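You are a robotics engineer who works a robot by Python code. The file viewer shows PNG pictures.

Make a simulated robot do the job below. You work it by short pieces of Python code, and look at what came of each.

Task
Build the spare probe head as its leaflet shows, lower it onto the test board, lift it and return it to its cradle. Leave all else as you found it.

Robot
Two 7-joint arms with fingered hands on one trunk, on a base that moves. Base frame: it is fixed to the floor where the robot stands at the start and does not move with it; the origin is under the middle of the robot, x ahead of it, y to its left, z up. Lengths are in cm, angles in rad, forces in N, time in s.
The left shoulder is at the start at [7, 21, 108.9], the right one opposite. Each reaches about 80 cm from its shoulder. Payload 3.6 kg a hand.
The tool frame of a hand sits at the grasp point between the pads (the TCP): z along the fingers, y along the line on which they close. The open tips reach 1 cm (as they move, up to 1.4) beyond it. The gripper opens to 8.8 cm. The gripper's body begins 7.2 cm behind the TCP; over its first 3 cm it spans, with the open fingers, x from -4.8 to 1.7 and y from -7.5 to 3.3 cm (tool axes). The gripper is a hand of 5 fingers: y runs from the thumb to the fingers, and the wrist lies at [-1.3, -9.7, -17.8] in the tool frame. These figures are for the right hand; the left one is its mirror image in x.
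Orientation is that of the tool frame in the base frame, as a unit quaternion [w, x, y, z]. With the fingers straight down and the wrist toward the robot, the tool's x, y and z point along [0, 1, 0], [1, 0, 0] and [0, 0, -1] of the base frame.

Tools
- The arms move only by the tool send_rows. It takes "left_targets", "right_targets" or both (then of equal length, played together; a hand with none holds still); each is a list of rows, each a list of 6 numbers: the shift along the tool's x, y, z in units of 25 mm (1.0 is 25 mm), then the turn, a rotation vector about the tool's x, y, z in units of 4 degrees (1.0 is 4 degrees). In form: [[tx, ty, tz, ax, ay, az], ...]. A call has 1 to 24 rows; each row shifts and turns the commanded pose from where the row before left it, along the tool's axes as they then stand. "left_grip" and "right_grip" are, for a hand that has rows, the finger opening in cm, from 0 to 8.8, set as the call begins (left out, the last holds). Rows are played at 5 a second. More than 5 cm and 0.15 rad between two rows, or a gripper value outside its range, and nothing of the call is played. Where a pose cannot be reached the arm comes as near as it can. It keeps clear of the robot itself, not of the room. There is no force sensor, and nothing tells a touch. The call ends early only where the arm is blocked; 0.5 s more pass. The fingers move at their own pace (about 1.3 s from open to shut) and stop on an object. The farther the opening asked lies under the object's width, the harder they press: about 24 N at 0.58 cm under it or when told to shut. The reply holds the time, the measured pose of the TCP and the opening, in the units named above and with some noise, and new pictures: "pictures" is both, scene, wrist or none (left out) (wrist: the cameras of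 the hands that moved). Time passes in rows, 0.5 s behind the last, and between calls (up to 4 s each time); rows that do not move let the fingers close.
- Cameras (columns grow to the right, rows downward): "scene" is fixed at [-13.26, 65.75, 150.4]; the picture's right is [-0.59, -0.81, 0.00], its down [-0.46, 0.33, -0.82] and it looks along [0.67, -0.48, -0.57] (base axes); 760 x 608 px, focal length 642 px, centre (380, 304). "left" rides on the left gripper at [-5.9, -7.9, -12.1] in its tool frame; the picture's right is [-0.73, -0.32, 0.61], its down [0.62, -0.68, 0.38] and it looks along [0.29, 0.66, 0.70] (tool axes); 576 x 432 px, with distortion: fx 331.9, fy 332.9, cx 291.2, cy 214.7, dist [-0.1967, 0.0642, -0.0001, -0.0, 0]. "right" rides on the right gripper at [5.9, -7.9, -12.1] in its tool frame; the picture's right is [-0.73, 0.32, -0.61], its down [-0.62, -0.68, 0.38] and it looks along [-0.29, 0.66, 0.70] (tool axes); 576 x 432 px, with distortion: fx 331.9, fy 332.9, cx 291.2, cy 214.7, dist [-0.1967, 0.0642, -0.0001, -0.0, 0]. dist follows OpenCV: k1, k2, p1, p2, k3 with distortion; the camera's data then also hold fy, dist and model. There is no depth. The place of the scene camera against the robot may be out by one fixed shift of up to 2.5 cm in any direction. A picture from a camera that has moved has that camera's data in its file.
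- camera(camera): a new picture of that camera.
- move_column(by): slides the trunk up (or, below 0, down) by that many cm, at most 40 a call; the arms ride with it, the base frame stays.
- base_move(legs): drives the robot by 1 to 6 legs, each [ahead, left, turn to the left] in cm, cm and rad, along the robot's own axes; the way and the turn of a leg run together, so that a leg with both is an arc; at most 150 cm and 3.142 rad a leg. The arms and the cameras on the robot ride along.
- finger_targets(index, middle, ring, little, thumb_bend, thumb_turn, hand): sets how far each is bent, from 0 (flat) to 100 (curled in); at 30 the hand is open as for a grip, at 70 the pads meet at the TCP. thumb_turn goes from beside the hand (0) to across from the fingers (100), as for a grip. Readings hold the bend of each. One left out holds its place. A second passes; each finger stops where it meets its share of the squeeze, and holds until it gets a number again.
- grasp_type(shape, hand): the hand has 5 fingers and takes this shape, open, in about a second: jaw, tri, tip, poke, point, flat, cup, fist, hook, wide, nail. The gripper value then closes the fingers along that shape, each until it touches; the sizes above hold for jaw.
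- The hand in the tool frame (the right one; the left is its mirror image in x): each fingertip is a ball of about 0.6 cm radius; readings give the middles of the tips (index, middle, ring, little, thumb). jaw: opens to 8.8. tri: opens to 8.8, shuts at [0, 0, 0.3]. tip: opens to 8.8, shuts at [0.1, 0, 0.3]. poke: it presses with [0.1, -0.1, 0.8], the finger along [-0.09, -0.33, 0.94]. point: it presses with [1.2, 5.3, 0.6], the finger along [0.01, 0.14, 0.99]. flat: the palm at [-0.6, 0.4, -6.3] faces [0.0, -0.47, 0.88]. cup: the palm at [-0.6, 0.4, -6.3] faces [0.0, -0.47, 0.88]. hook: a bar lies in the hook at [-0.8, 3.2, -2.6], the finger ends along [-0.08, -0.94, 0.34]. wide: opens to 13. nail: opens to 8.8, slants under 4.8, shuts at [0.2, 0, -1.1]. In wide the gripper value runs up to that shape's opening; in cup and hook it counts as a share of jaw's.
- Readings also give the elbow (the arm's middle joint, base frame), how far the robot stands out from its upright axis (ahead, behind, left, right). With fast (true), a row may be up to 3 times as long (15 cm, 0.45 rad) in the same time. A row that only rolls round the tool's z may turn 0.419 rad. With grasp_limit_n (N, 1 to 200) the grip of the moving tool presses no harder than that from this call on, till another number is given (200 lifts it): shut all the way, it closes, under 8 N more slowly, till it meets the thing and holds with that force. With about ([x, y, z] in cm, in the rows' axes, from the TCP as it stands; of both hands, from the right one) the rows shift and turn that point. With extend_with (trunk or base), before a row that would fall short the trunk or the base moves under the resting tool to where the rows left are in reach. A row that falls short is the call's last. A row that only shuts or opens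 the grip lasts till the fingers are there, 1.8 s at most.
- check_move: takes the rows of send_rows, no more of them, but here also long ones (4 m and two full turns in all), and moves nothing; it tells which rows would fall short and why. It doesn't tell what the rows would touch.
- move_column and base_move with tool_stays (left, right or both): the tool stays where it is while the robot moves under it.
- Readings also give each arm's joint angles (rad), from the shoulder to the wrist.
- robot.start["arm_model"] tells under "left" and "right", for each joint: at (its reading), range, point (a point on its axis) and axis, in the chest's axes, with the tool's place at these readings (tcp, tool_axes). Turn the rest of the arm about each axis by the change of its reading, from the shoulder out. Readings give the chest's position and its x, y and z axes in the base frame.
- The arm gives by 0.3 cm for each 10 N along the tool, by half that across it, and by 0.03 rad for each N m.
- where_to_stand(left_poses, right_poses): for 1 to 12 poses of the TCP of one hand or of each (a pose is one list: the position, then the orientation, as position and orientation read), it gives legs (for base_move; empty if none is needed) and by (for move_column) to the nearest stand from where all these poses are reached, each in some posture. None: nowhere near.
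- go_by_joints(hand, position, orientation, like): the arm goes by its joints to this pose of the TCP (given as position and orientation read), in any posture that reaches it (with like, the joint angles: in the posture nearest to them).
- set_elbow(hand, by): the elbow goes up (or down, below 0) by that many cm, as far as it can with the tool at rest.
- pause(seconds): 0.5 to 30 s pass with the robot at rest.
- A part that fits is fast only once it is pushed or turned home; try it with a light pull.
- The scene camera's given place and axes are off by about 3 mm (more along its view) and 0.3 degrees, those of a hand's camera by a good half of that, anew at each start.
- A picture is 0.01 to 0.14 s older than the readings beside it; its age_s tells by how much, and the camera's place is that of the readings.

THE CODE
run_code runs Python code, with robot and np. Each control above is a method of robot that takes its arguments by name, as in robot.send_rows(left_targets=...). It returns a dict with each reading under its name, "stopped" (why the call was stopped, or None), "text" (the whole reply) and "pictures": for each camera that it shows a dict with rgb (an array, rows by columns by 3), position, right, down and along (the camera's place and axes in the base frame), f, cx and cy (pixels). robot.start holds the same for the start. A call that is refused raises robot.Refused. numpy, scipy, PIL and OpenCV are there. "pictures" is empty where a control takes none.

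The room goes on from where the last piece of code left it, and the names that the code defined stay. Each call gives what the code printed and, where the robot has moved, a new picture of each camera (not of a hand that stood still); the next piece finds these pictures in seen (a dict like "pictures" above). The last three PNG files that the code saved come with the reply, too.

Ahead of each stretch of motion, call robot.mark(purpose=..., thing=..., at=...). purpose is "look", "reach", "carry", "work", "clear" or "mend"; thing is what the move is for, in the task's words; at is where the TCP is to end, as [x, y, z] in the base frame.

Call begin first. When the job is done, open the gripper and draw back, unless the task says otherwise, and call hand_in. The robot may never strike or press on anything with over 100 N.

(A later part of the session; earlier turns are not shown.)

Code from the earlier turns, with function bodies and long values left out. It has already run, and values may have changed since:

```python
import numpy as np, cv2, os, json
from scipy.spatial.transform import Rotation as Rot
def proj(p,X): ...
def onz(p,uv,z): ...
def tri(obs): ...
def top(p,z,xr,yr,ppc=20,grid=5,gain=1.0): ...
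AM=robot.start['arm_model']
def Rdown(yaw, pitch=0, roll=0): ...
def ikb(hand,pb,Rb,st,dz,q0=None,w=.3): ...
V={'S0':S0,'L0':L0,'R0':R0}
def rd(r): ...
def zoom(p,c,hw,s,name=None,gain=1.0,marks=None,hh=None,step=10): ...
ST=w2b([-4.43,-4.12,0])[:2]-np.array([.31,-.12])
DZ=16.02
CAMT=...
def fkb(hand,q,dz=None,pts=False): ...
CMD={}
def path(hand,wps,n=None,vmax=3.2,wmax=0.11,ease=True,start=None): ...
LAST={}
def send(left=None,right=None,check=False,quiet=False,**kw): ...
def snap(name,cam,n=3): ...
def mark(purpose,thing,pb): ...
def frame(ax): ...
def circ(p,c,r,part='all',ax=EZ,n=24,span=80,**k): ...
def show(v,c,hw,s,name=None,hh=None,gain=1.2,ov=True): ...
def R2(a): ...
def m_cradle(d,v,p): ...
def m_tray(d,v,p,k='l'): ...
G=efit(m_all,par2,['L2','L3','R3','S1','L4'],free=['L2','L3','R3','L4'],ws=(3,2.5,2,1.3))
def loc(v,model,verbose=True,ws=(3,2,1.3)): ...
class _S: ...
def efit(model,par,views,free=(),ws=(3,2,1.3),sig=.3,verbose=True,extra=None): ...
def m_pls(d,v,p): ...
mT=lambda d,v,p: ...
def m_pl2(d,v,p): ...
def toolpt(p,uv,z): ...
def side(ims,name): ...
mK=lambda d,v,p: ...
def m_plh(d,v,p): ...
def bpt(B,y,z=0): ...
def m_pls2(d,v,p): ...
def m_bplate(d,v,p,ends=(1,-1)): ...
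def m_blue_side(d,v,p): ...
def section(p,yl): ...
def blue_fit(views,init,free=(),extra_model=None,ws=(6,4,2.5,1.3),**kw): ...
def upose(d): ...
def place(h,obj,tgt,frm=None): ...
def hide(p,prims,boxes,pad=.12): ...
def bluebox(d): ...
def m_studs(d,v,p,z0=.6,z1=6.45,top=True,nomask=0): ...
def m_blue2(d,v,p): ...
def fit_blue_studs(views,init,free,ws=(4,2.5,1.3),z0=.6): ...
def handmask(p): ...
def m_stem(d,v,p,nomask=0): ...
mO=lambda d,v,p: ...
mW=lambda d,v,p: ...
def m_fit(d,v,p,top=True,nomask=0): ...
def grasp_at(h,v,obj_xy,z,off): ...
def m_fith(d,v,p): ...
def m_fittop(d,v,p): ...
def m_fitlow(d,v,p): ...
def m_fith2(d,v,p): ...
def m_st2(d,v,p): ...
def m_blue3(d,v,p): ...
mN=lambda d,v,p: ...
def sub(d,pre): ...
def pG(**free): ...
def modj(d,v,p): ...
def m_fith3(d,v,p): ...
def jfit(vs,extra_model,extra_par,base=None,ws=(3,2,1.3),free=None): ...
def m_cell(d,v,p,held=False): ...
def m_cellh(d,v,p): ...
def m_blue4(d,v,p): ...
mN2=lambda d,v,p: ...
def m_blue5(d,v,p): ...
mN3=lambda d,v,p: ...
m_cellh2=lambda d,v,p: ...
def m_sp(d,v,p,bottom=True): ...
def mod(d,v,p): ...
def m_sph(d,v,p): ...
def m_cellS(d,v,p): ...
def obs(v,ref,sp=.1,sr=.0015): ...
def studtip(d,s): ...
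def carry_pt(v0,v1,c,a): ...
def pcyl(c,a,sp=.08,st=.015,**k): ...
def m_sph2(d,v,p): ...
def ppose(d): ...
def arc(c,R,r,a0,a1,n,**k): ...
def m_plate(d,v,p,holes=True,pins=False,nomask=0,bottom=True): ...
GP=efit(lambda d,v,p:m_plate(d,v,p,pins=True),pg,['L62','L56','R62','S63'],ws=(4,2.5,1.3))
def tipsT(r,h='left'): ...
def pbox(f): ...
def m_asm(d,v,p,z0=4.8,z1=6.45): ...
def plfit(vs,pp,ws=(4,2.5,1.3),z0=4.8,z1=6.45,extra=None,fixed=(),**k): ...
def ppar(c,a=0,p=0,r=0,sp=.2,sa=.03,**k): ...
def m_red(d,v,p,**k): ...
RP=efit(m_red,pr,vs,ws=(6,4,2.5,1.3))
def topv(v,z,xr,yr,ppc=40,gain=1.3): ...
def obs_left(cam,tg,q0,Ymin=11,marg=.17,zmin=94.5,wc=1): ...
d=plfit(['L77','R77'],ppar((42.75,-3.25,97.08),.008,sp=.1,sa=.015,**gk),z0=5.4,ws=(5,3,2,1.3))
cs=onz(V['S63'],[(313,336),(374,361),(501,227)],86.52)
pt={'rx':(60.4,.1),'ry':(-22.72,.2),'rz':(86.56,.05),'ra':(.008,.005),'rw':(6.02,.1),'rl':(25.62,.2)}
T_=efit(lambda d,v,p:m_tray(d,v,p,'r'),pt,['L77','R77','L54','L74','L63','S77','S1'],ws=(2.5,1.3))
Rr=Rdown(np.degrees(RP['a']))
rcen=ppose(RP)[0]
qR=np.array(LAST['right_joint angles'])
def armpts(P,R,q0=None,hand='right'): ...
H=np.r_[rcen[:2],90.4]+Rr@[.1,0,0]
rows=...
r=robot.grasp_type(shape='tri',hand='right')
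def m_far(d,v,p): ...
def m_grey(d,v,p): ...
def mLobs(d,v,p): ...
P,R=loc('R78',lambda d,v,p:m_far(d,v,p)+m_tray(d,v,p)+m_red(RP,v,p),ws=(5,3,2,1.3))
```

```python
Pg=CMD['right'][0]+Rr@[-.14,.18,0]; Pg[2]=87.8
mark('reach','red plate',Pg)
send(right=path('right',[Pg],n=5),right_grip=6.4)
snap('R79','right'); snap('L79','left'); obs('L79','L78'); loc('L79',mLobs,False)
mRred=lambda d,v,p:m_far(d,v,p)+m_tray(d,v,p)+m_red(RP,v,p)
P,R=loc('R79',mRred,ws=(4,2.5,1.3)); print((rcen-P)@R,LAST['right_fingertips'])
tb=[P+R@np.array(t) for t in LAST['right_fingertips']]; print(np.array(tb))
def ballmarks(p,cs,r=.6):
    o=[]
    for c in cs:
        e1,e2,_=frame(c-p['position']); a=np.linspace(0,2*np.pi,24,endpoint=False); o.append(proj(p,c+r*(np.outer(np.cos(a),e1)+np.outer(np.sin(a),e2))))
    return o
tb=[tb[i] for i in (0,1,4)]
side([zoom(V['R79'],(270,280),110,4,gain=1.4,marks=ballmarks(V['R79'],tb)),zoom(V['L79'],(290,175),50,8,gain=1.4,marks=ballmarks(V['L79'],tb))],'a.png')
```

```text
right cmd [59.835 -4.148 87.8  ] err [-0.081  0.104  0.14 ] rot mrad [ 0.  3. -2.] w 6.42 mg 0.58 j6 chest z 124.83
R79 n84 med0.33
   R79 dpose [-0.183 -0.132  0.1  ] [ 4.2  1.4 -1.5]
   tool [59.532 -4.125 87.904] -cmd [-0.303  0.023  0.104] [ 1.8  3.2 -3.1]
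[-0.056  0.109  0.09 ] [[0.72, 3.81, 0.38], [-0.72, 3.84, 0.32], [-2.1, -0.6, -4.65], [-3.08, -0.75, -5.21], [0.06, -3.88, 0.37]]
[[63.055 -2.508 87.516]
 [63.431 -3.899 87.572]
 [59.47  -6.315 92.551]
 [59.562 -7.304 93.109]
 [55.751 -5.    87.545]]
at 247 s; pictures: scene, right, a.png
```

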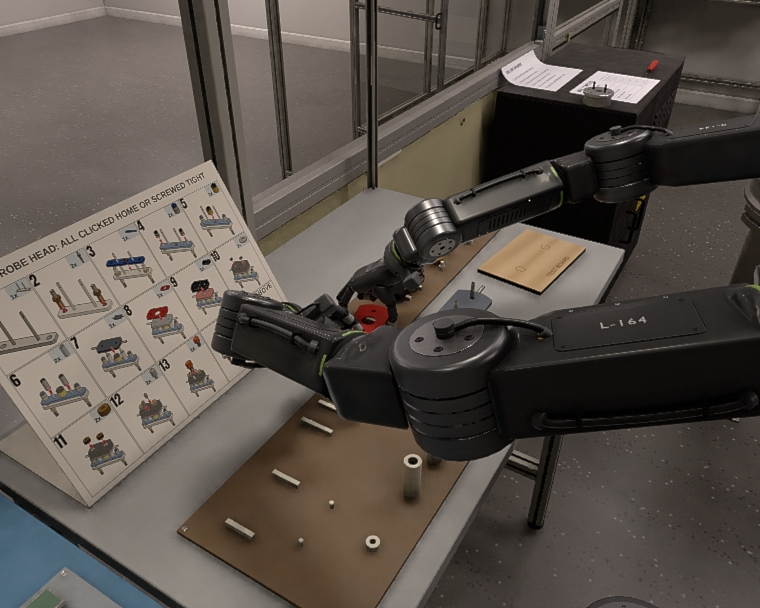

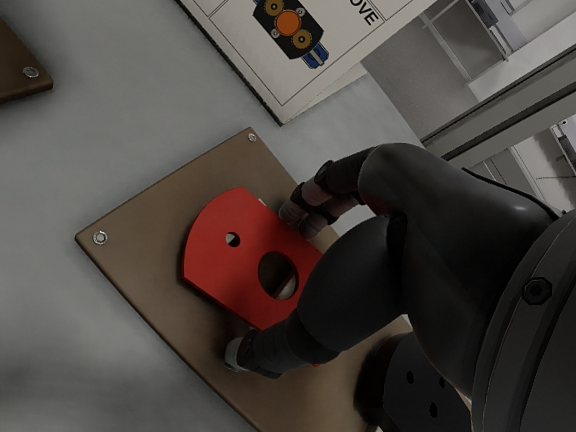

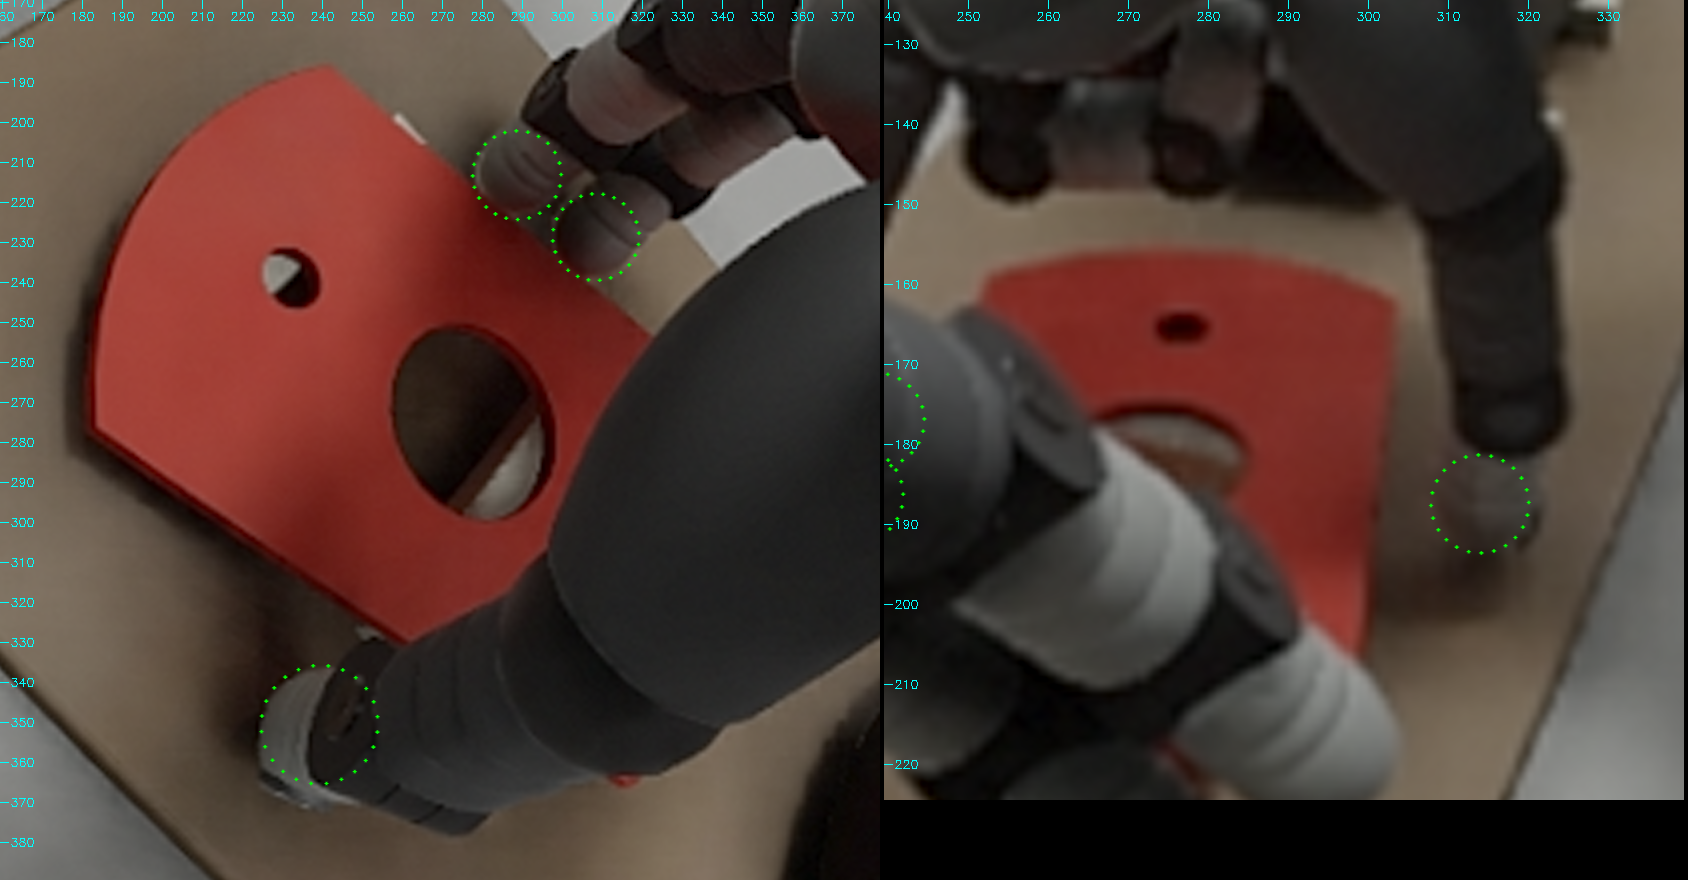

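```python
Pg=Pg+[0.05,0,.05]
send(right=[(Pg,Rr)]*4,right_grip=4.7,grasp_limit_n=14)
mark('carry','red plate onto the studs',(42.8,-3.2,97.5))
send(right=[(Pg+[0,0,dz],Rr) for dz in (.3,1.0,2.2)])
snap('R80','right'); snap('L80','left'); obs('L80','L78')
side([zoom(V['R80'],(270,280),110,4,gain=1.4),zoom(V['L80'],(280,160),55,8,gain=1.4)],'a.png'); print(LAST['right_fingertips'])
```

```text
right cmd [59.885 -4.148 87.85 ] err [-0.073  0.112  0.11 ] rot mrad [ 0.  3. -2.] w 5.02 mg 0.58 j6 chest z 124.83
right cmd [59.885 -4.148 90.05 ] err [-0.055  0.051  0.13 ] rot mrad [ 0.  3. -2.] w 4.92 mg 0.54 j6 chest z 124.97
[[0.75, 3.1, 0.36], [-0.66, 3.03, 0.36], [-2.14, -0.45, -5.46], [-3.09, -0.42, -6.0], [-0.06, -3.25, 0.26]]
at 250 s; pictures: scene, right, a.png
```

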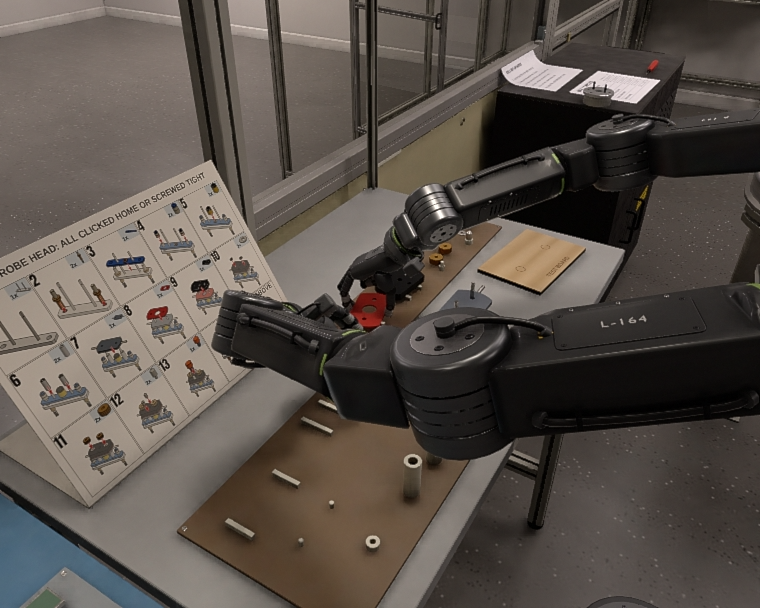

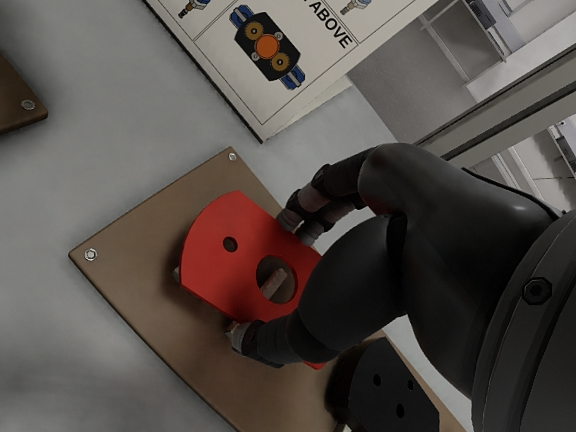

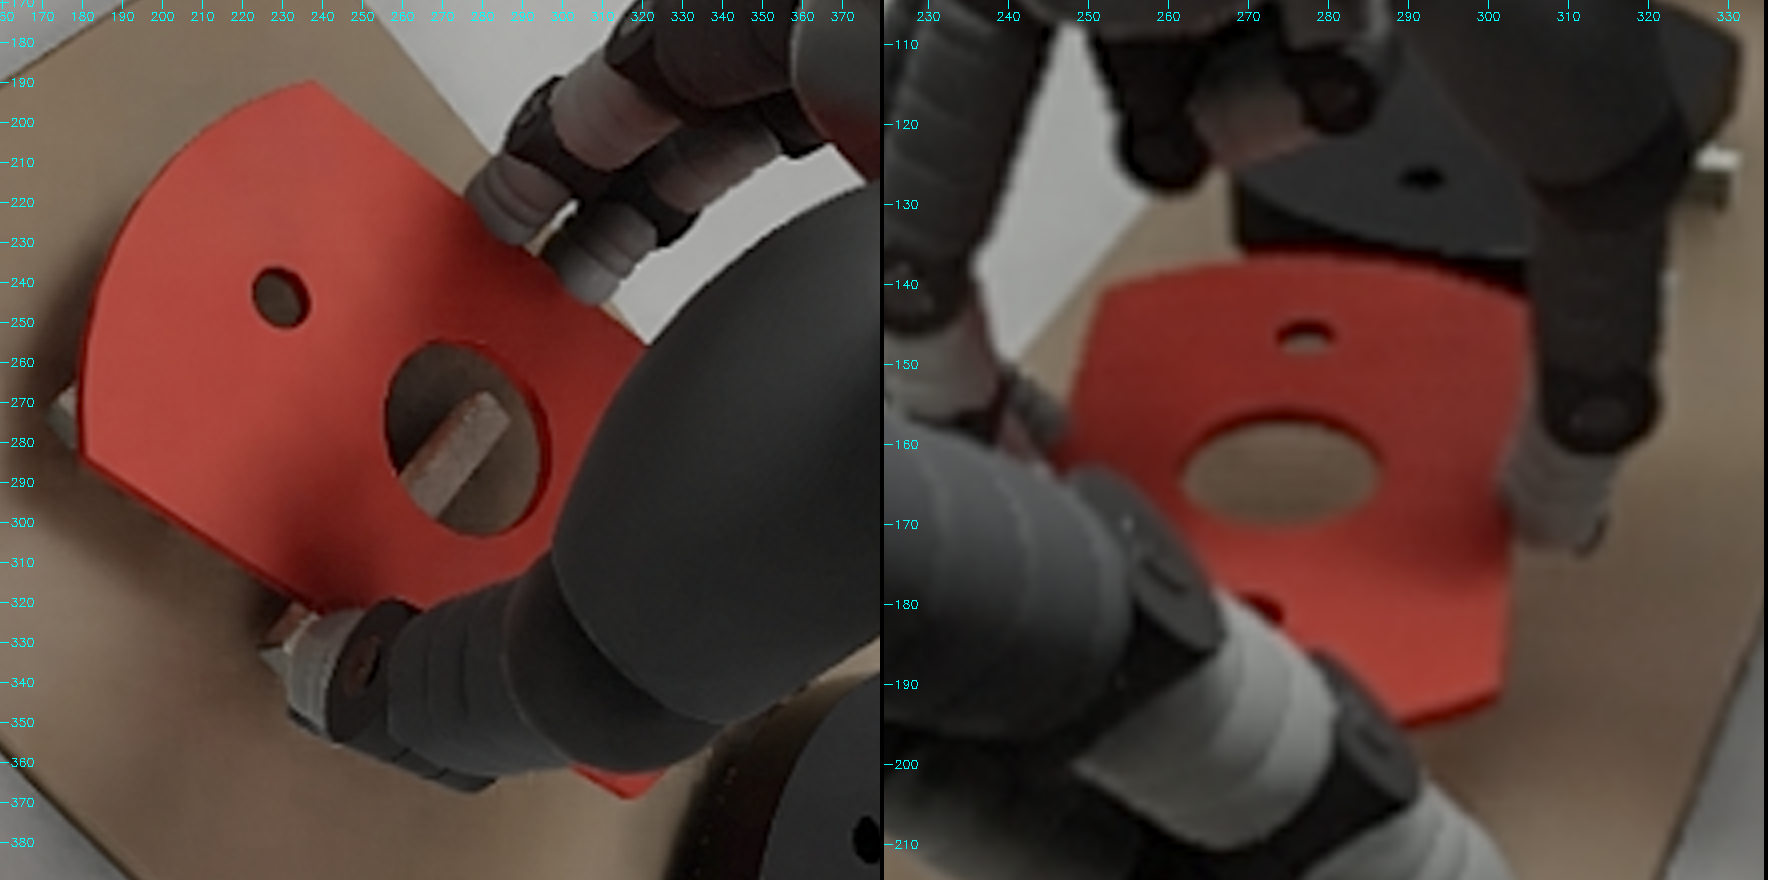

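```python
RH=Rdown(.6); H=np.array([42.78+.15,-3.225,99.8+.32+.5])
rows=path('right',[np.array([59.2,-4.1,95.]),(np.array([53,-3.8,100.9]),Rdown(9)),(H+[1.6,0,.75],RH),(H,RH)],n=17)
send(right=rows,check=True)
send(right=rows)
snap('R81','right'); snap('L81','left'); obs('L81','L78')
rk={k:(RP[k],0) for k in ('w','R','e','t','rh','rc')}
box=[(np.array([42.8,-3.2,100.5]),np.eye(3),(2.9,4.7,.3))]
loc('L81',lambda d,v,p:hide(p,mLobs(d,v,p),box))
P,R=loc('R81',lambda d,v,p:hide(p,mLobs(d,v,p),box),ws=(5,3,2,1.3))
side([show('R81',(230,270),140,3.3,gain=1.3),show('L81',(42.8,-3.2,99),75,6),],'a.png')
```

```text
every row is in reach
right fingertips at the last pose, as now bent (base frame): [[43.3, 15.4, 100.4], [43.8, 14.1, 100.4], [41.2, 11.4, 106.2], [41.6, 10.5, 106.7], [37.7, 12.1, 100.5]]
right cmd [ 42.93   -3.225 100.62 ] err [-0.128  0.064  0.03 ] rot mrad [-3. -2.  1.] w 5.06 mg 0.09 j6 chest z 125.17
L81 n199 med0.15
   L81 dpose [0.017 0.027 0.028] [-0.3  0.3 -0.7]
   tool [51.936 11.023 95.579] -cmd [-0.145 -0.163 -0.133] [-5.   0.1 -4.8]
R81 n130 med0.12
   R81 dpose [-0.093  0.025  0.13 ] [-1.6 -2.1 -1.8]
   tool [ 42.708  -3.219 100.706] -cmd [-0.222  0.006  0.086] [-4.6 -4.9 -0.4]
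at 254 s; pictures: scene, right, a.png
```

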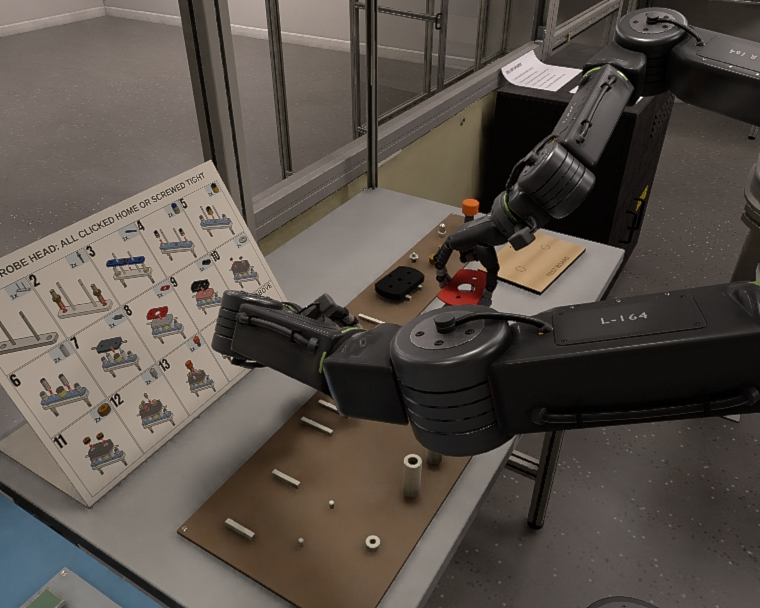

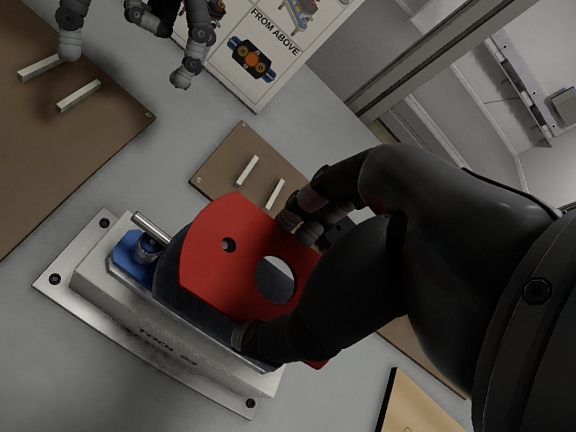

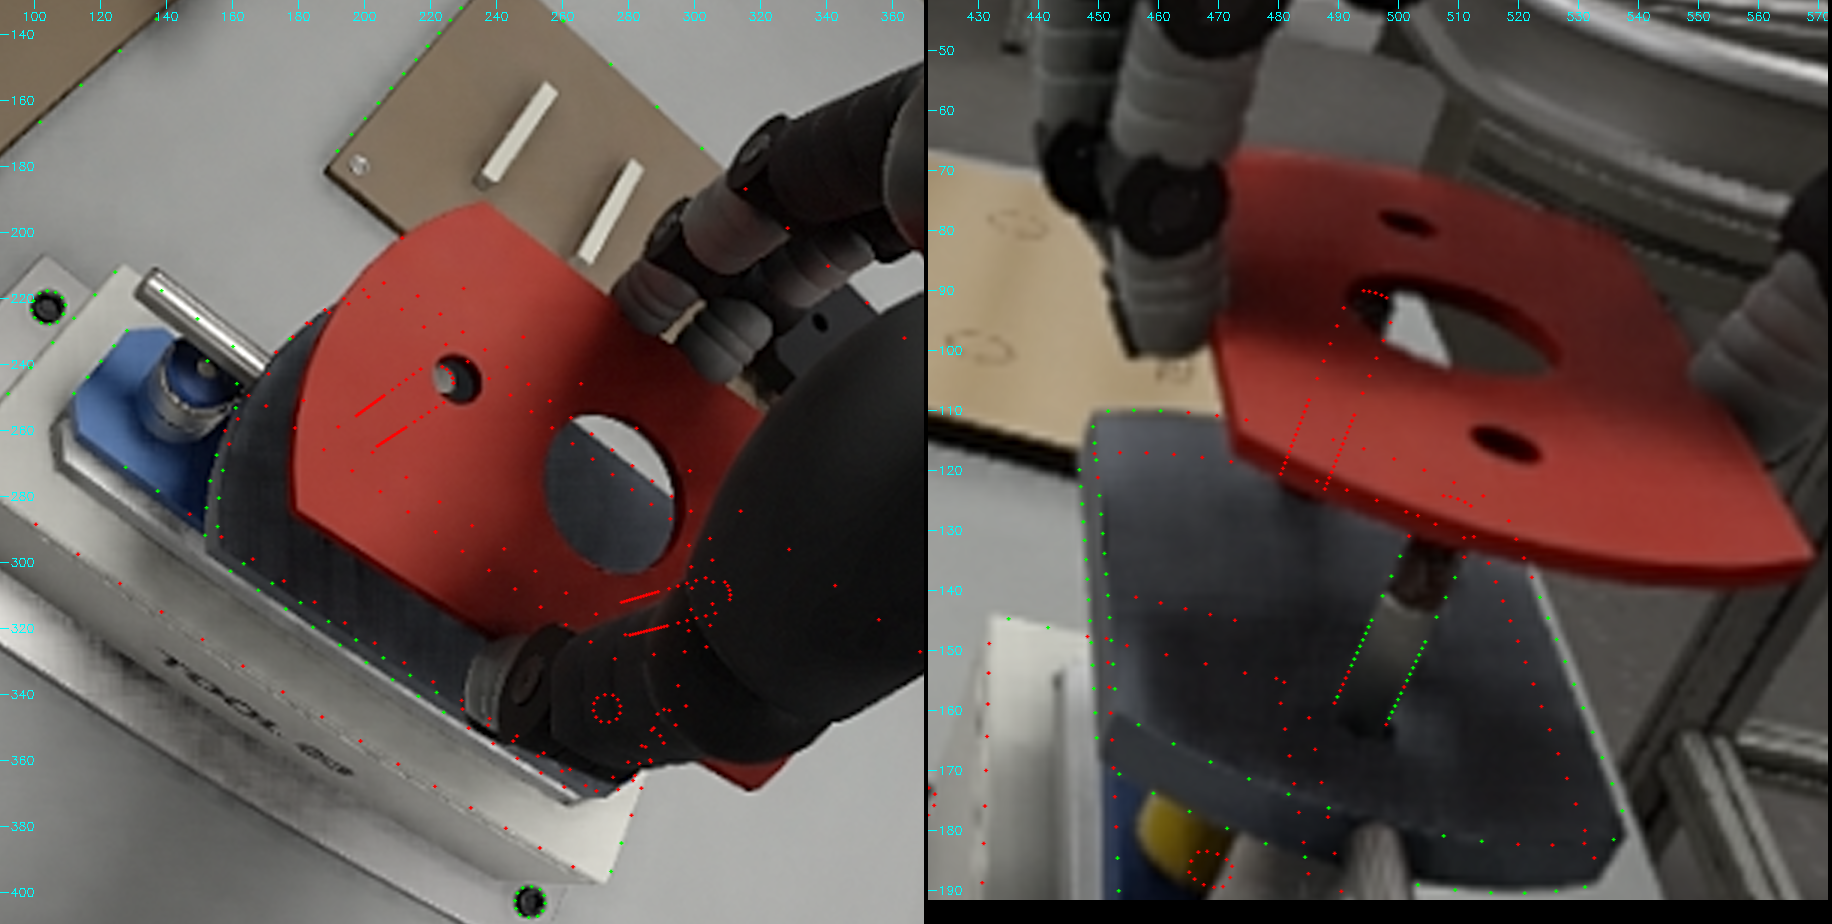

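```python
X,e=tri([(V['R81'],(228.3,244.3)),(V['L81'],(517.8,115.5))]); print(X,e)
def plfit2(vs,pp,model,ws=(3,2,1.3),base=None,fix=True):
    base=base or mLobs
    for v in vs:
        if V[v]['cam']!='scene': V[v]['mask']=handmask(V[v])
    def mod(d,v,p):
        f=sub(d,'f_'); return model(f,v,p)+hide(p,base(d,v,p),[pbox(f)])
    par=pG(**{'f_'+k_:v for k_,v in pp.items()})
    if fix: par.update(bx=(G['bx'],.015),by=(G['by'],.015),ba=(G['ba'],.002),bp=(0,.001),br=(0,.001))
    d=efit(mod,par,vs,free=vs,ws=ws); f=sub(d,'f_'); c,R=ppose(f)
    for s,nm in ((1,'L'),(-1,'R')): print(nm,'hole bottom - stud tip',c+R@[0,s*2.8,-f['t']]-studtip(d,s))
    return d
rk['t']=(.3,.05)
d=plfit2(['L81','R81'],ppar(X-[0,2.8,0],.008,**rk),m_red,ws=(4,2.5,1.3))
side([show('R81',(230,270),100,4.5,gain=1.3),show('L81',(42.8,-3.2,99.5),65,7),],'a.png')
```

```text
[ 42.507  -0.468 100.476] [array([ 0.3, -0.1]), array([0.1, 0.2])]
L81 n307 med0.15 | R81 n198 med0.16
  bx=42.764(9) by=-3.221(14) ba=0.011(2) ux=42.695(14) uy=-3.177(8) ua=-0.001(4) bp=-0.000(1) br=-0.000(1) f_x=42.597(5) f_y=-3.253(7) f_z=100.590(6) f_a=0.036(1) f_p=-0.001(1) f_r=-0.043(1) f_t=0.260(6)
   L81 dpose [0.005 0.026 0.029] [-0.3 -0.3 -0.9]
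   R81 dpose [-0.087  0.021  0.126] [-1.5 -2.  -1.5]
L hole bottom - stud tip [-0.233 -0.048  0.41 ]
R hole bottom - stud tip [-0.094 -0.04   0.652]
at 254 s; pictures: a.png
```

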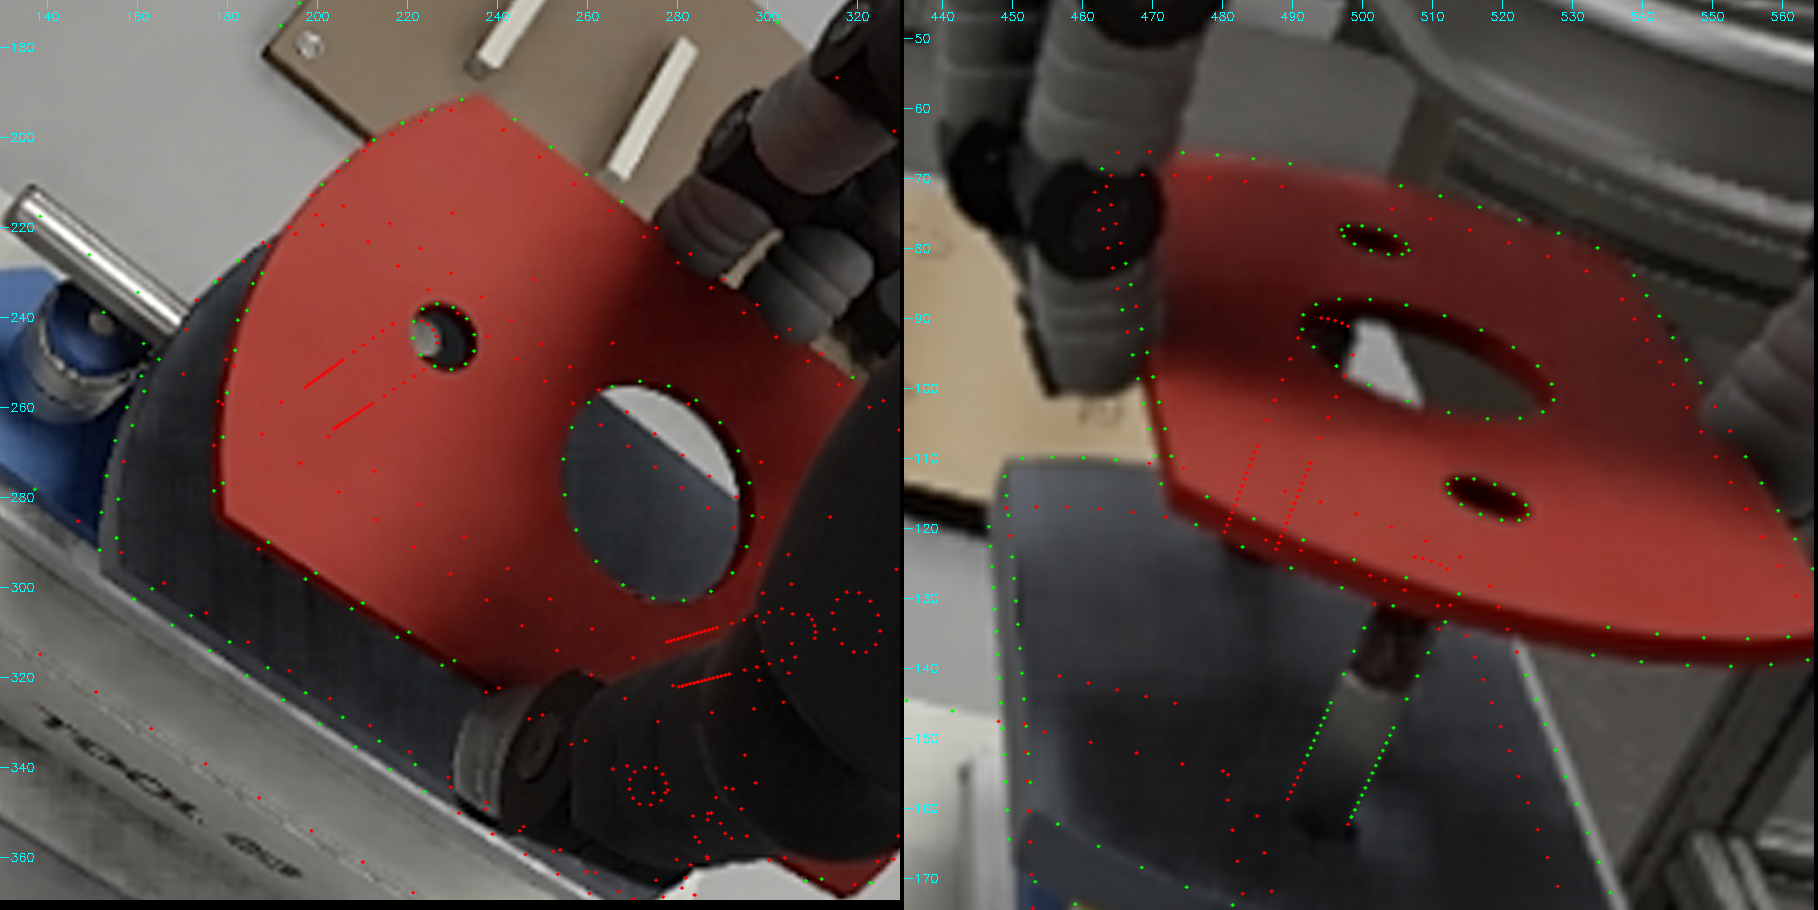

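```python
f=sub(d,'f_'); RP['t']=.26; rk['t']=(.26,0)
tgt=(np.array([G['bx']+.02,G['by'],99.8+.26+.2]),R2(G['ba']))
T=place('right',ppose(f),tgt); print(T[0])
send(right=path('right',[T],n=3,ease=False))
snap('R82','right'); snap('L82','left'); obs('L82','L81',.03); loc('R82',lambda d,v,p:hide(p,mLobs(d,v,p),box),False)
d=plfit2(['L82','R82'],ppar(tgt[0],G['ba'],sp=.1,sa=.015,**rk),m_red,ws=(3,2,1.3))
side([show('R82',(230,270),100,4.5,gain=1.3),show('L82',(42.8,-3.2,99.5),65,7),],'a.png')
```

```text
[ 43.126  -3.206 100.29 ]
right cmd [ 43.126  -3.206 100.29 ] err [-0.107  0.074 -0.01 ] rot mrad [-2.  4.  0.] w 5.06 mg 0.18 j6 chest z 124.89
L82 n314 med0.15 | R82 n180 med0.16
  bx=42.769(9) by=-3.222(14) ba=0.011(2) ux=42.680(14) uy=-3.179(8) ua=-0.005(3) bp=-0.000(1) br=-0.000(1) f_x=42.717(5) f_y=-3.204(8) f_z=100.220(6) f_a=0.008(1) f_p=0.007(1) f_r=0.000(1)
   L82 dpose [-0.007 -0.025 -0.027] [ 0.1 -0.  -0.4]
   R82 dpose [-0.148 -0.025 -0.074] [-3.7 -2.4 -2.3]
L hole bottom - stud tip [-0.044  0.017  0.16 ]
R hole bottom - stud tip [-0.06   0.017  0.159]
at 255 s; pictures: scene, right, a.png
```

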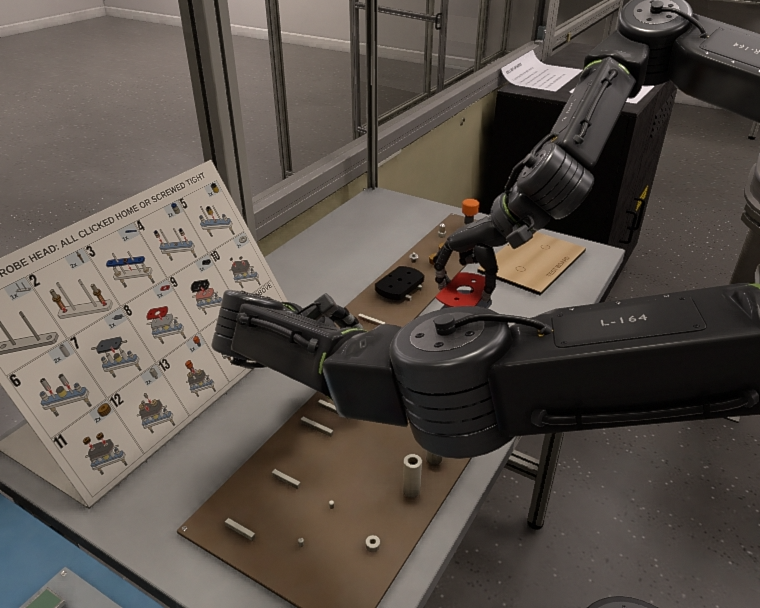

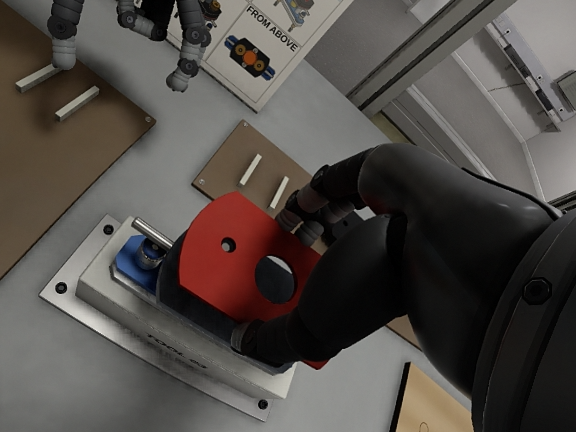

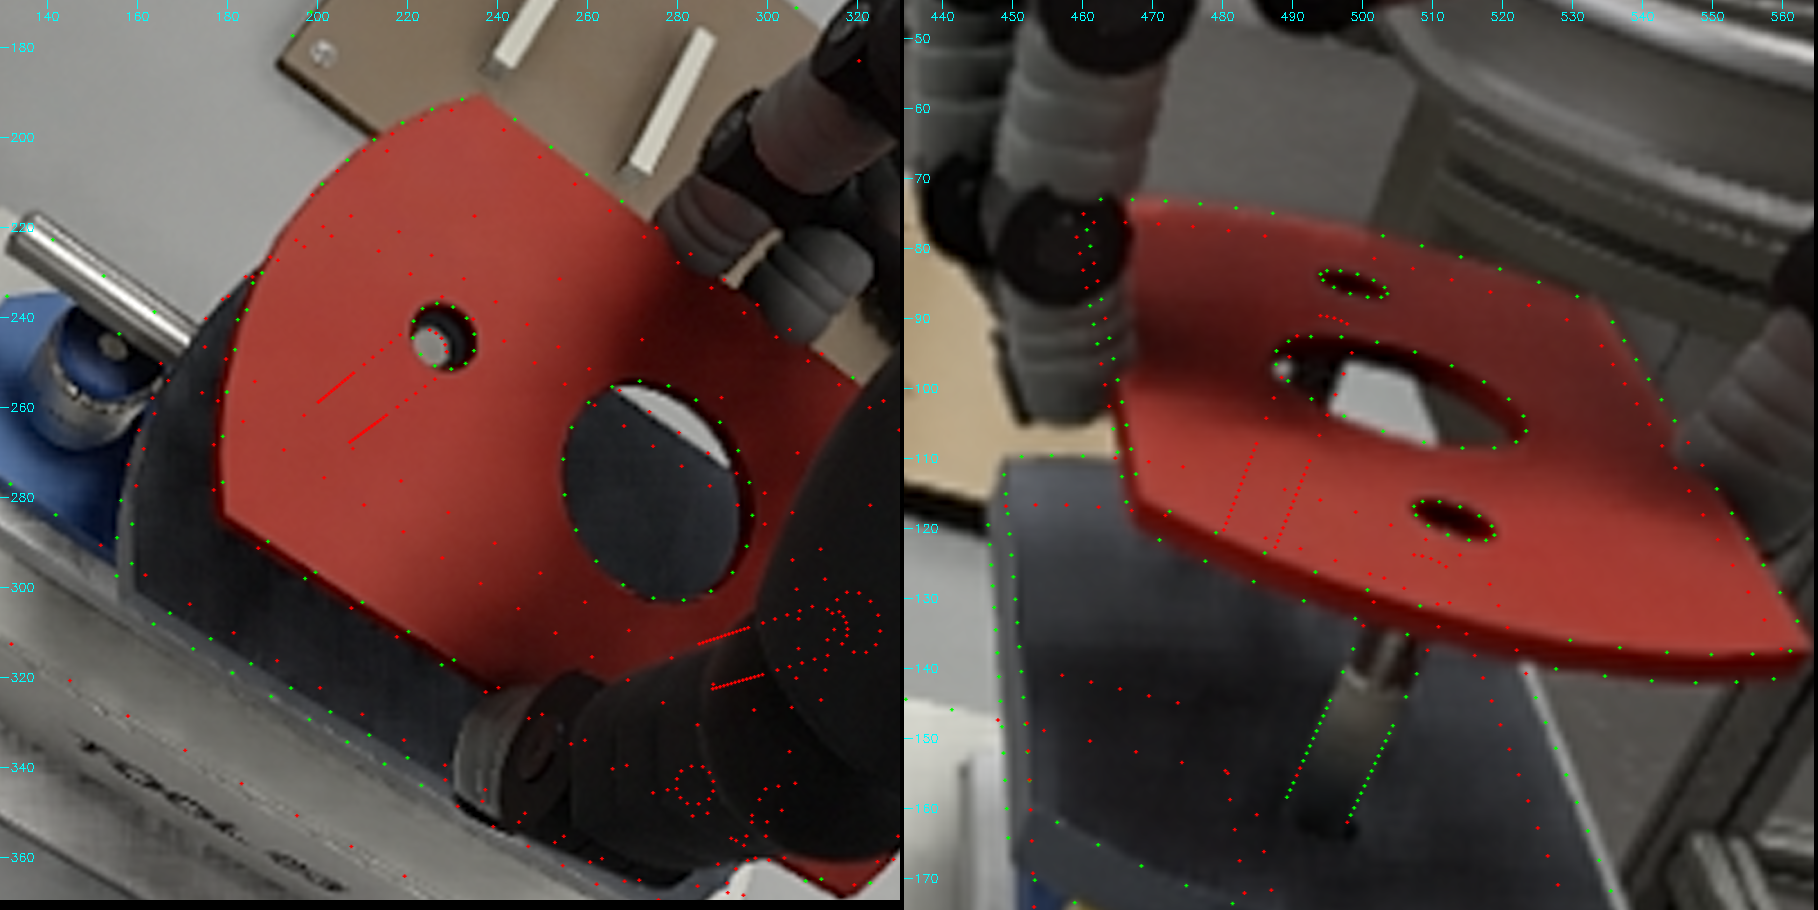

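```python
P=CMD['right'][0]+[.055,-.015,0]; R=CMD['right'][1]
send(right=[(P+[0,0,dz],R) for dz in (-.05,-.25,-.5,-.85)],quiet=True)
snap('L83','left'); obs('L83','L82',.03)
side([zoom(V['L83'],(500,115),65,7,gain=1.3)],'a.png')
```

```text
at 256 s; pictures: scene, right, a.png
```

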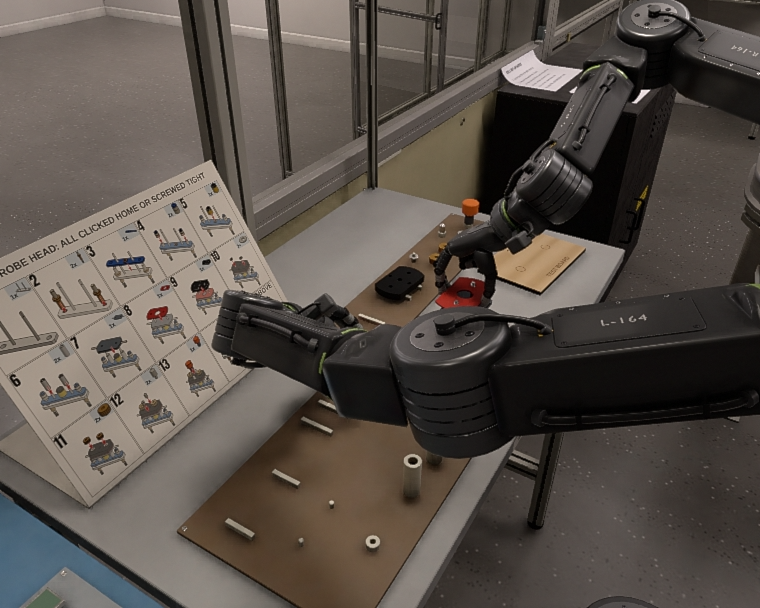

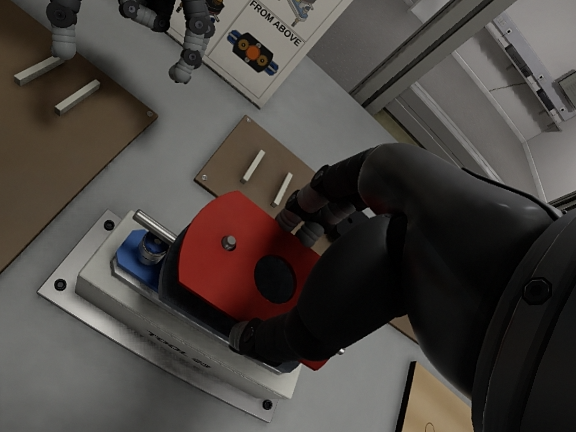

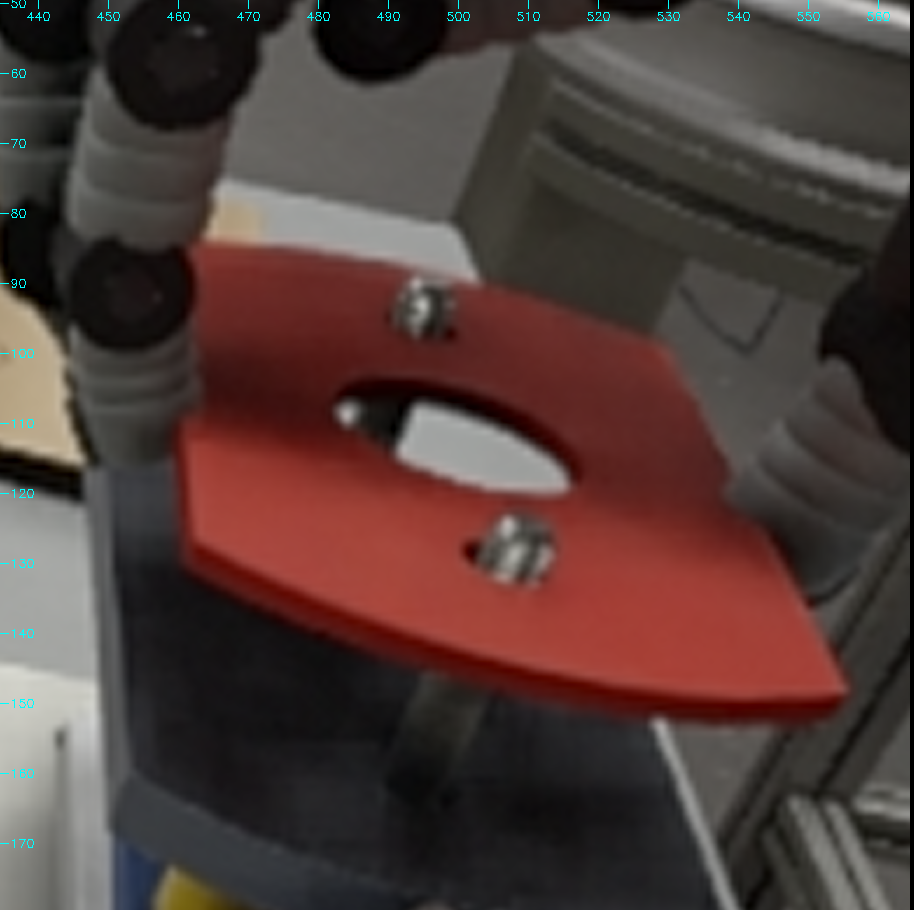

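```python
P,R=CMD['right']; P=P+[-.03,0,0]
send(right=[(np.r_[P[:2],z],R) for z in (98.95,98.35,97.85,97.5)])
snap('L84','left'); obs('L84','L82',.03); loc('L84',lambda d,v,p:m_cradle(d,v,p)+m_far(d,v,p)+m_tray(d,v,p),False); snap('S84','scene')
def m_black(d,v,p,**k):
    c,R=ppose(d); kk=dict(nomask=k.get('nomask',0),gmin=1)
    o=m_plate(d,v,p,**k)+[circ(p,c,d['rc'],ax=R[:,2],n=12,**kk)]+[circ(p,c+R@[s*d['pd'],0,0],d['rq'],ax=R[:,2],n=10,**kk) for s in (1,-1)]
    for q in o: q['gmin']=1
    return o
bc=np.array([60.86,-16.33,88.79])
pb=ppar(bc,-.09,sp=.2,w=(2.79,.1),R=(4.67,.1),e=(0,0),t=(1.2,.2),rh=(.335,.02),rc=(.42,.1),pd=(2.06,.1),rq=(.3,.05)); pb.update(p=(0,.003),r=(0,.003))
for v in ('L84','S84'): V[v]['mask']=None
BP=efit(lambda d,v,p:m_black(d,v,p,nomask=1),pb,['L84','L82','S84','S81' if 'S81' in V else 'S84'][:3],ws=(4,2.5,1.3))
side([zoom(V['L84'],(500,130),65,6,gain=1.3),show('L84',bc,45,8,gain=2),show('S84',bc,35,10,gain=2)],'a.png')
side([top(V['L84'],87.5,(54,66),(-23,-10),ppc=40,grid=1,gain=2),top(V['S84'],87.5,(54,66),(-23,-10),ppc=40,grid=1,gain=2),top(V['L74'],87.5,(54,66),(-23,-10),ppc=40,grid=1,gain=2)],'b.png')
```

```text
right cmd [43.151 -3.221 97.5  ] err [-0.172  0.019  0.01 ] rot mrad [-2.  4.  0.] w 5.03 mg 0.20 j6 chest z 124.89
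L84 n129 med0.09 | L82 n130 med0.11 | S84 n132 med0.09
  x=60.882(15) y=-16.388(40) z=88.720(23) a=-0.086(2) p=-0.002(2) r=-0.001(2) w=2.777(8) R=4.666(14) t=1.265(15) rh=0.331(7) rc=0.398(10) pd=2.042(11) rq=0.301(8)
at 258 s; pictures: scene, right, a.png, b.png
```

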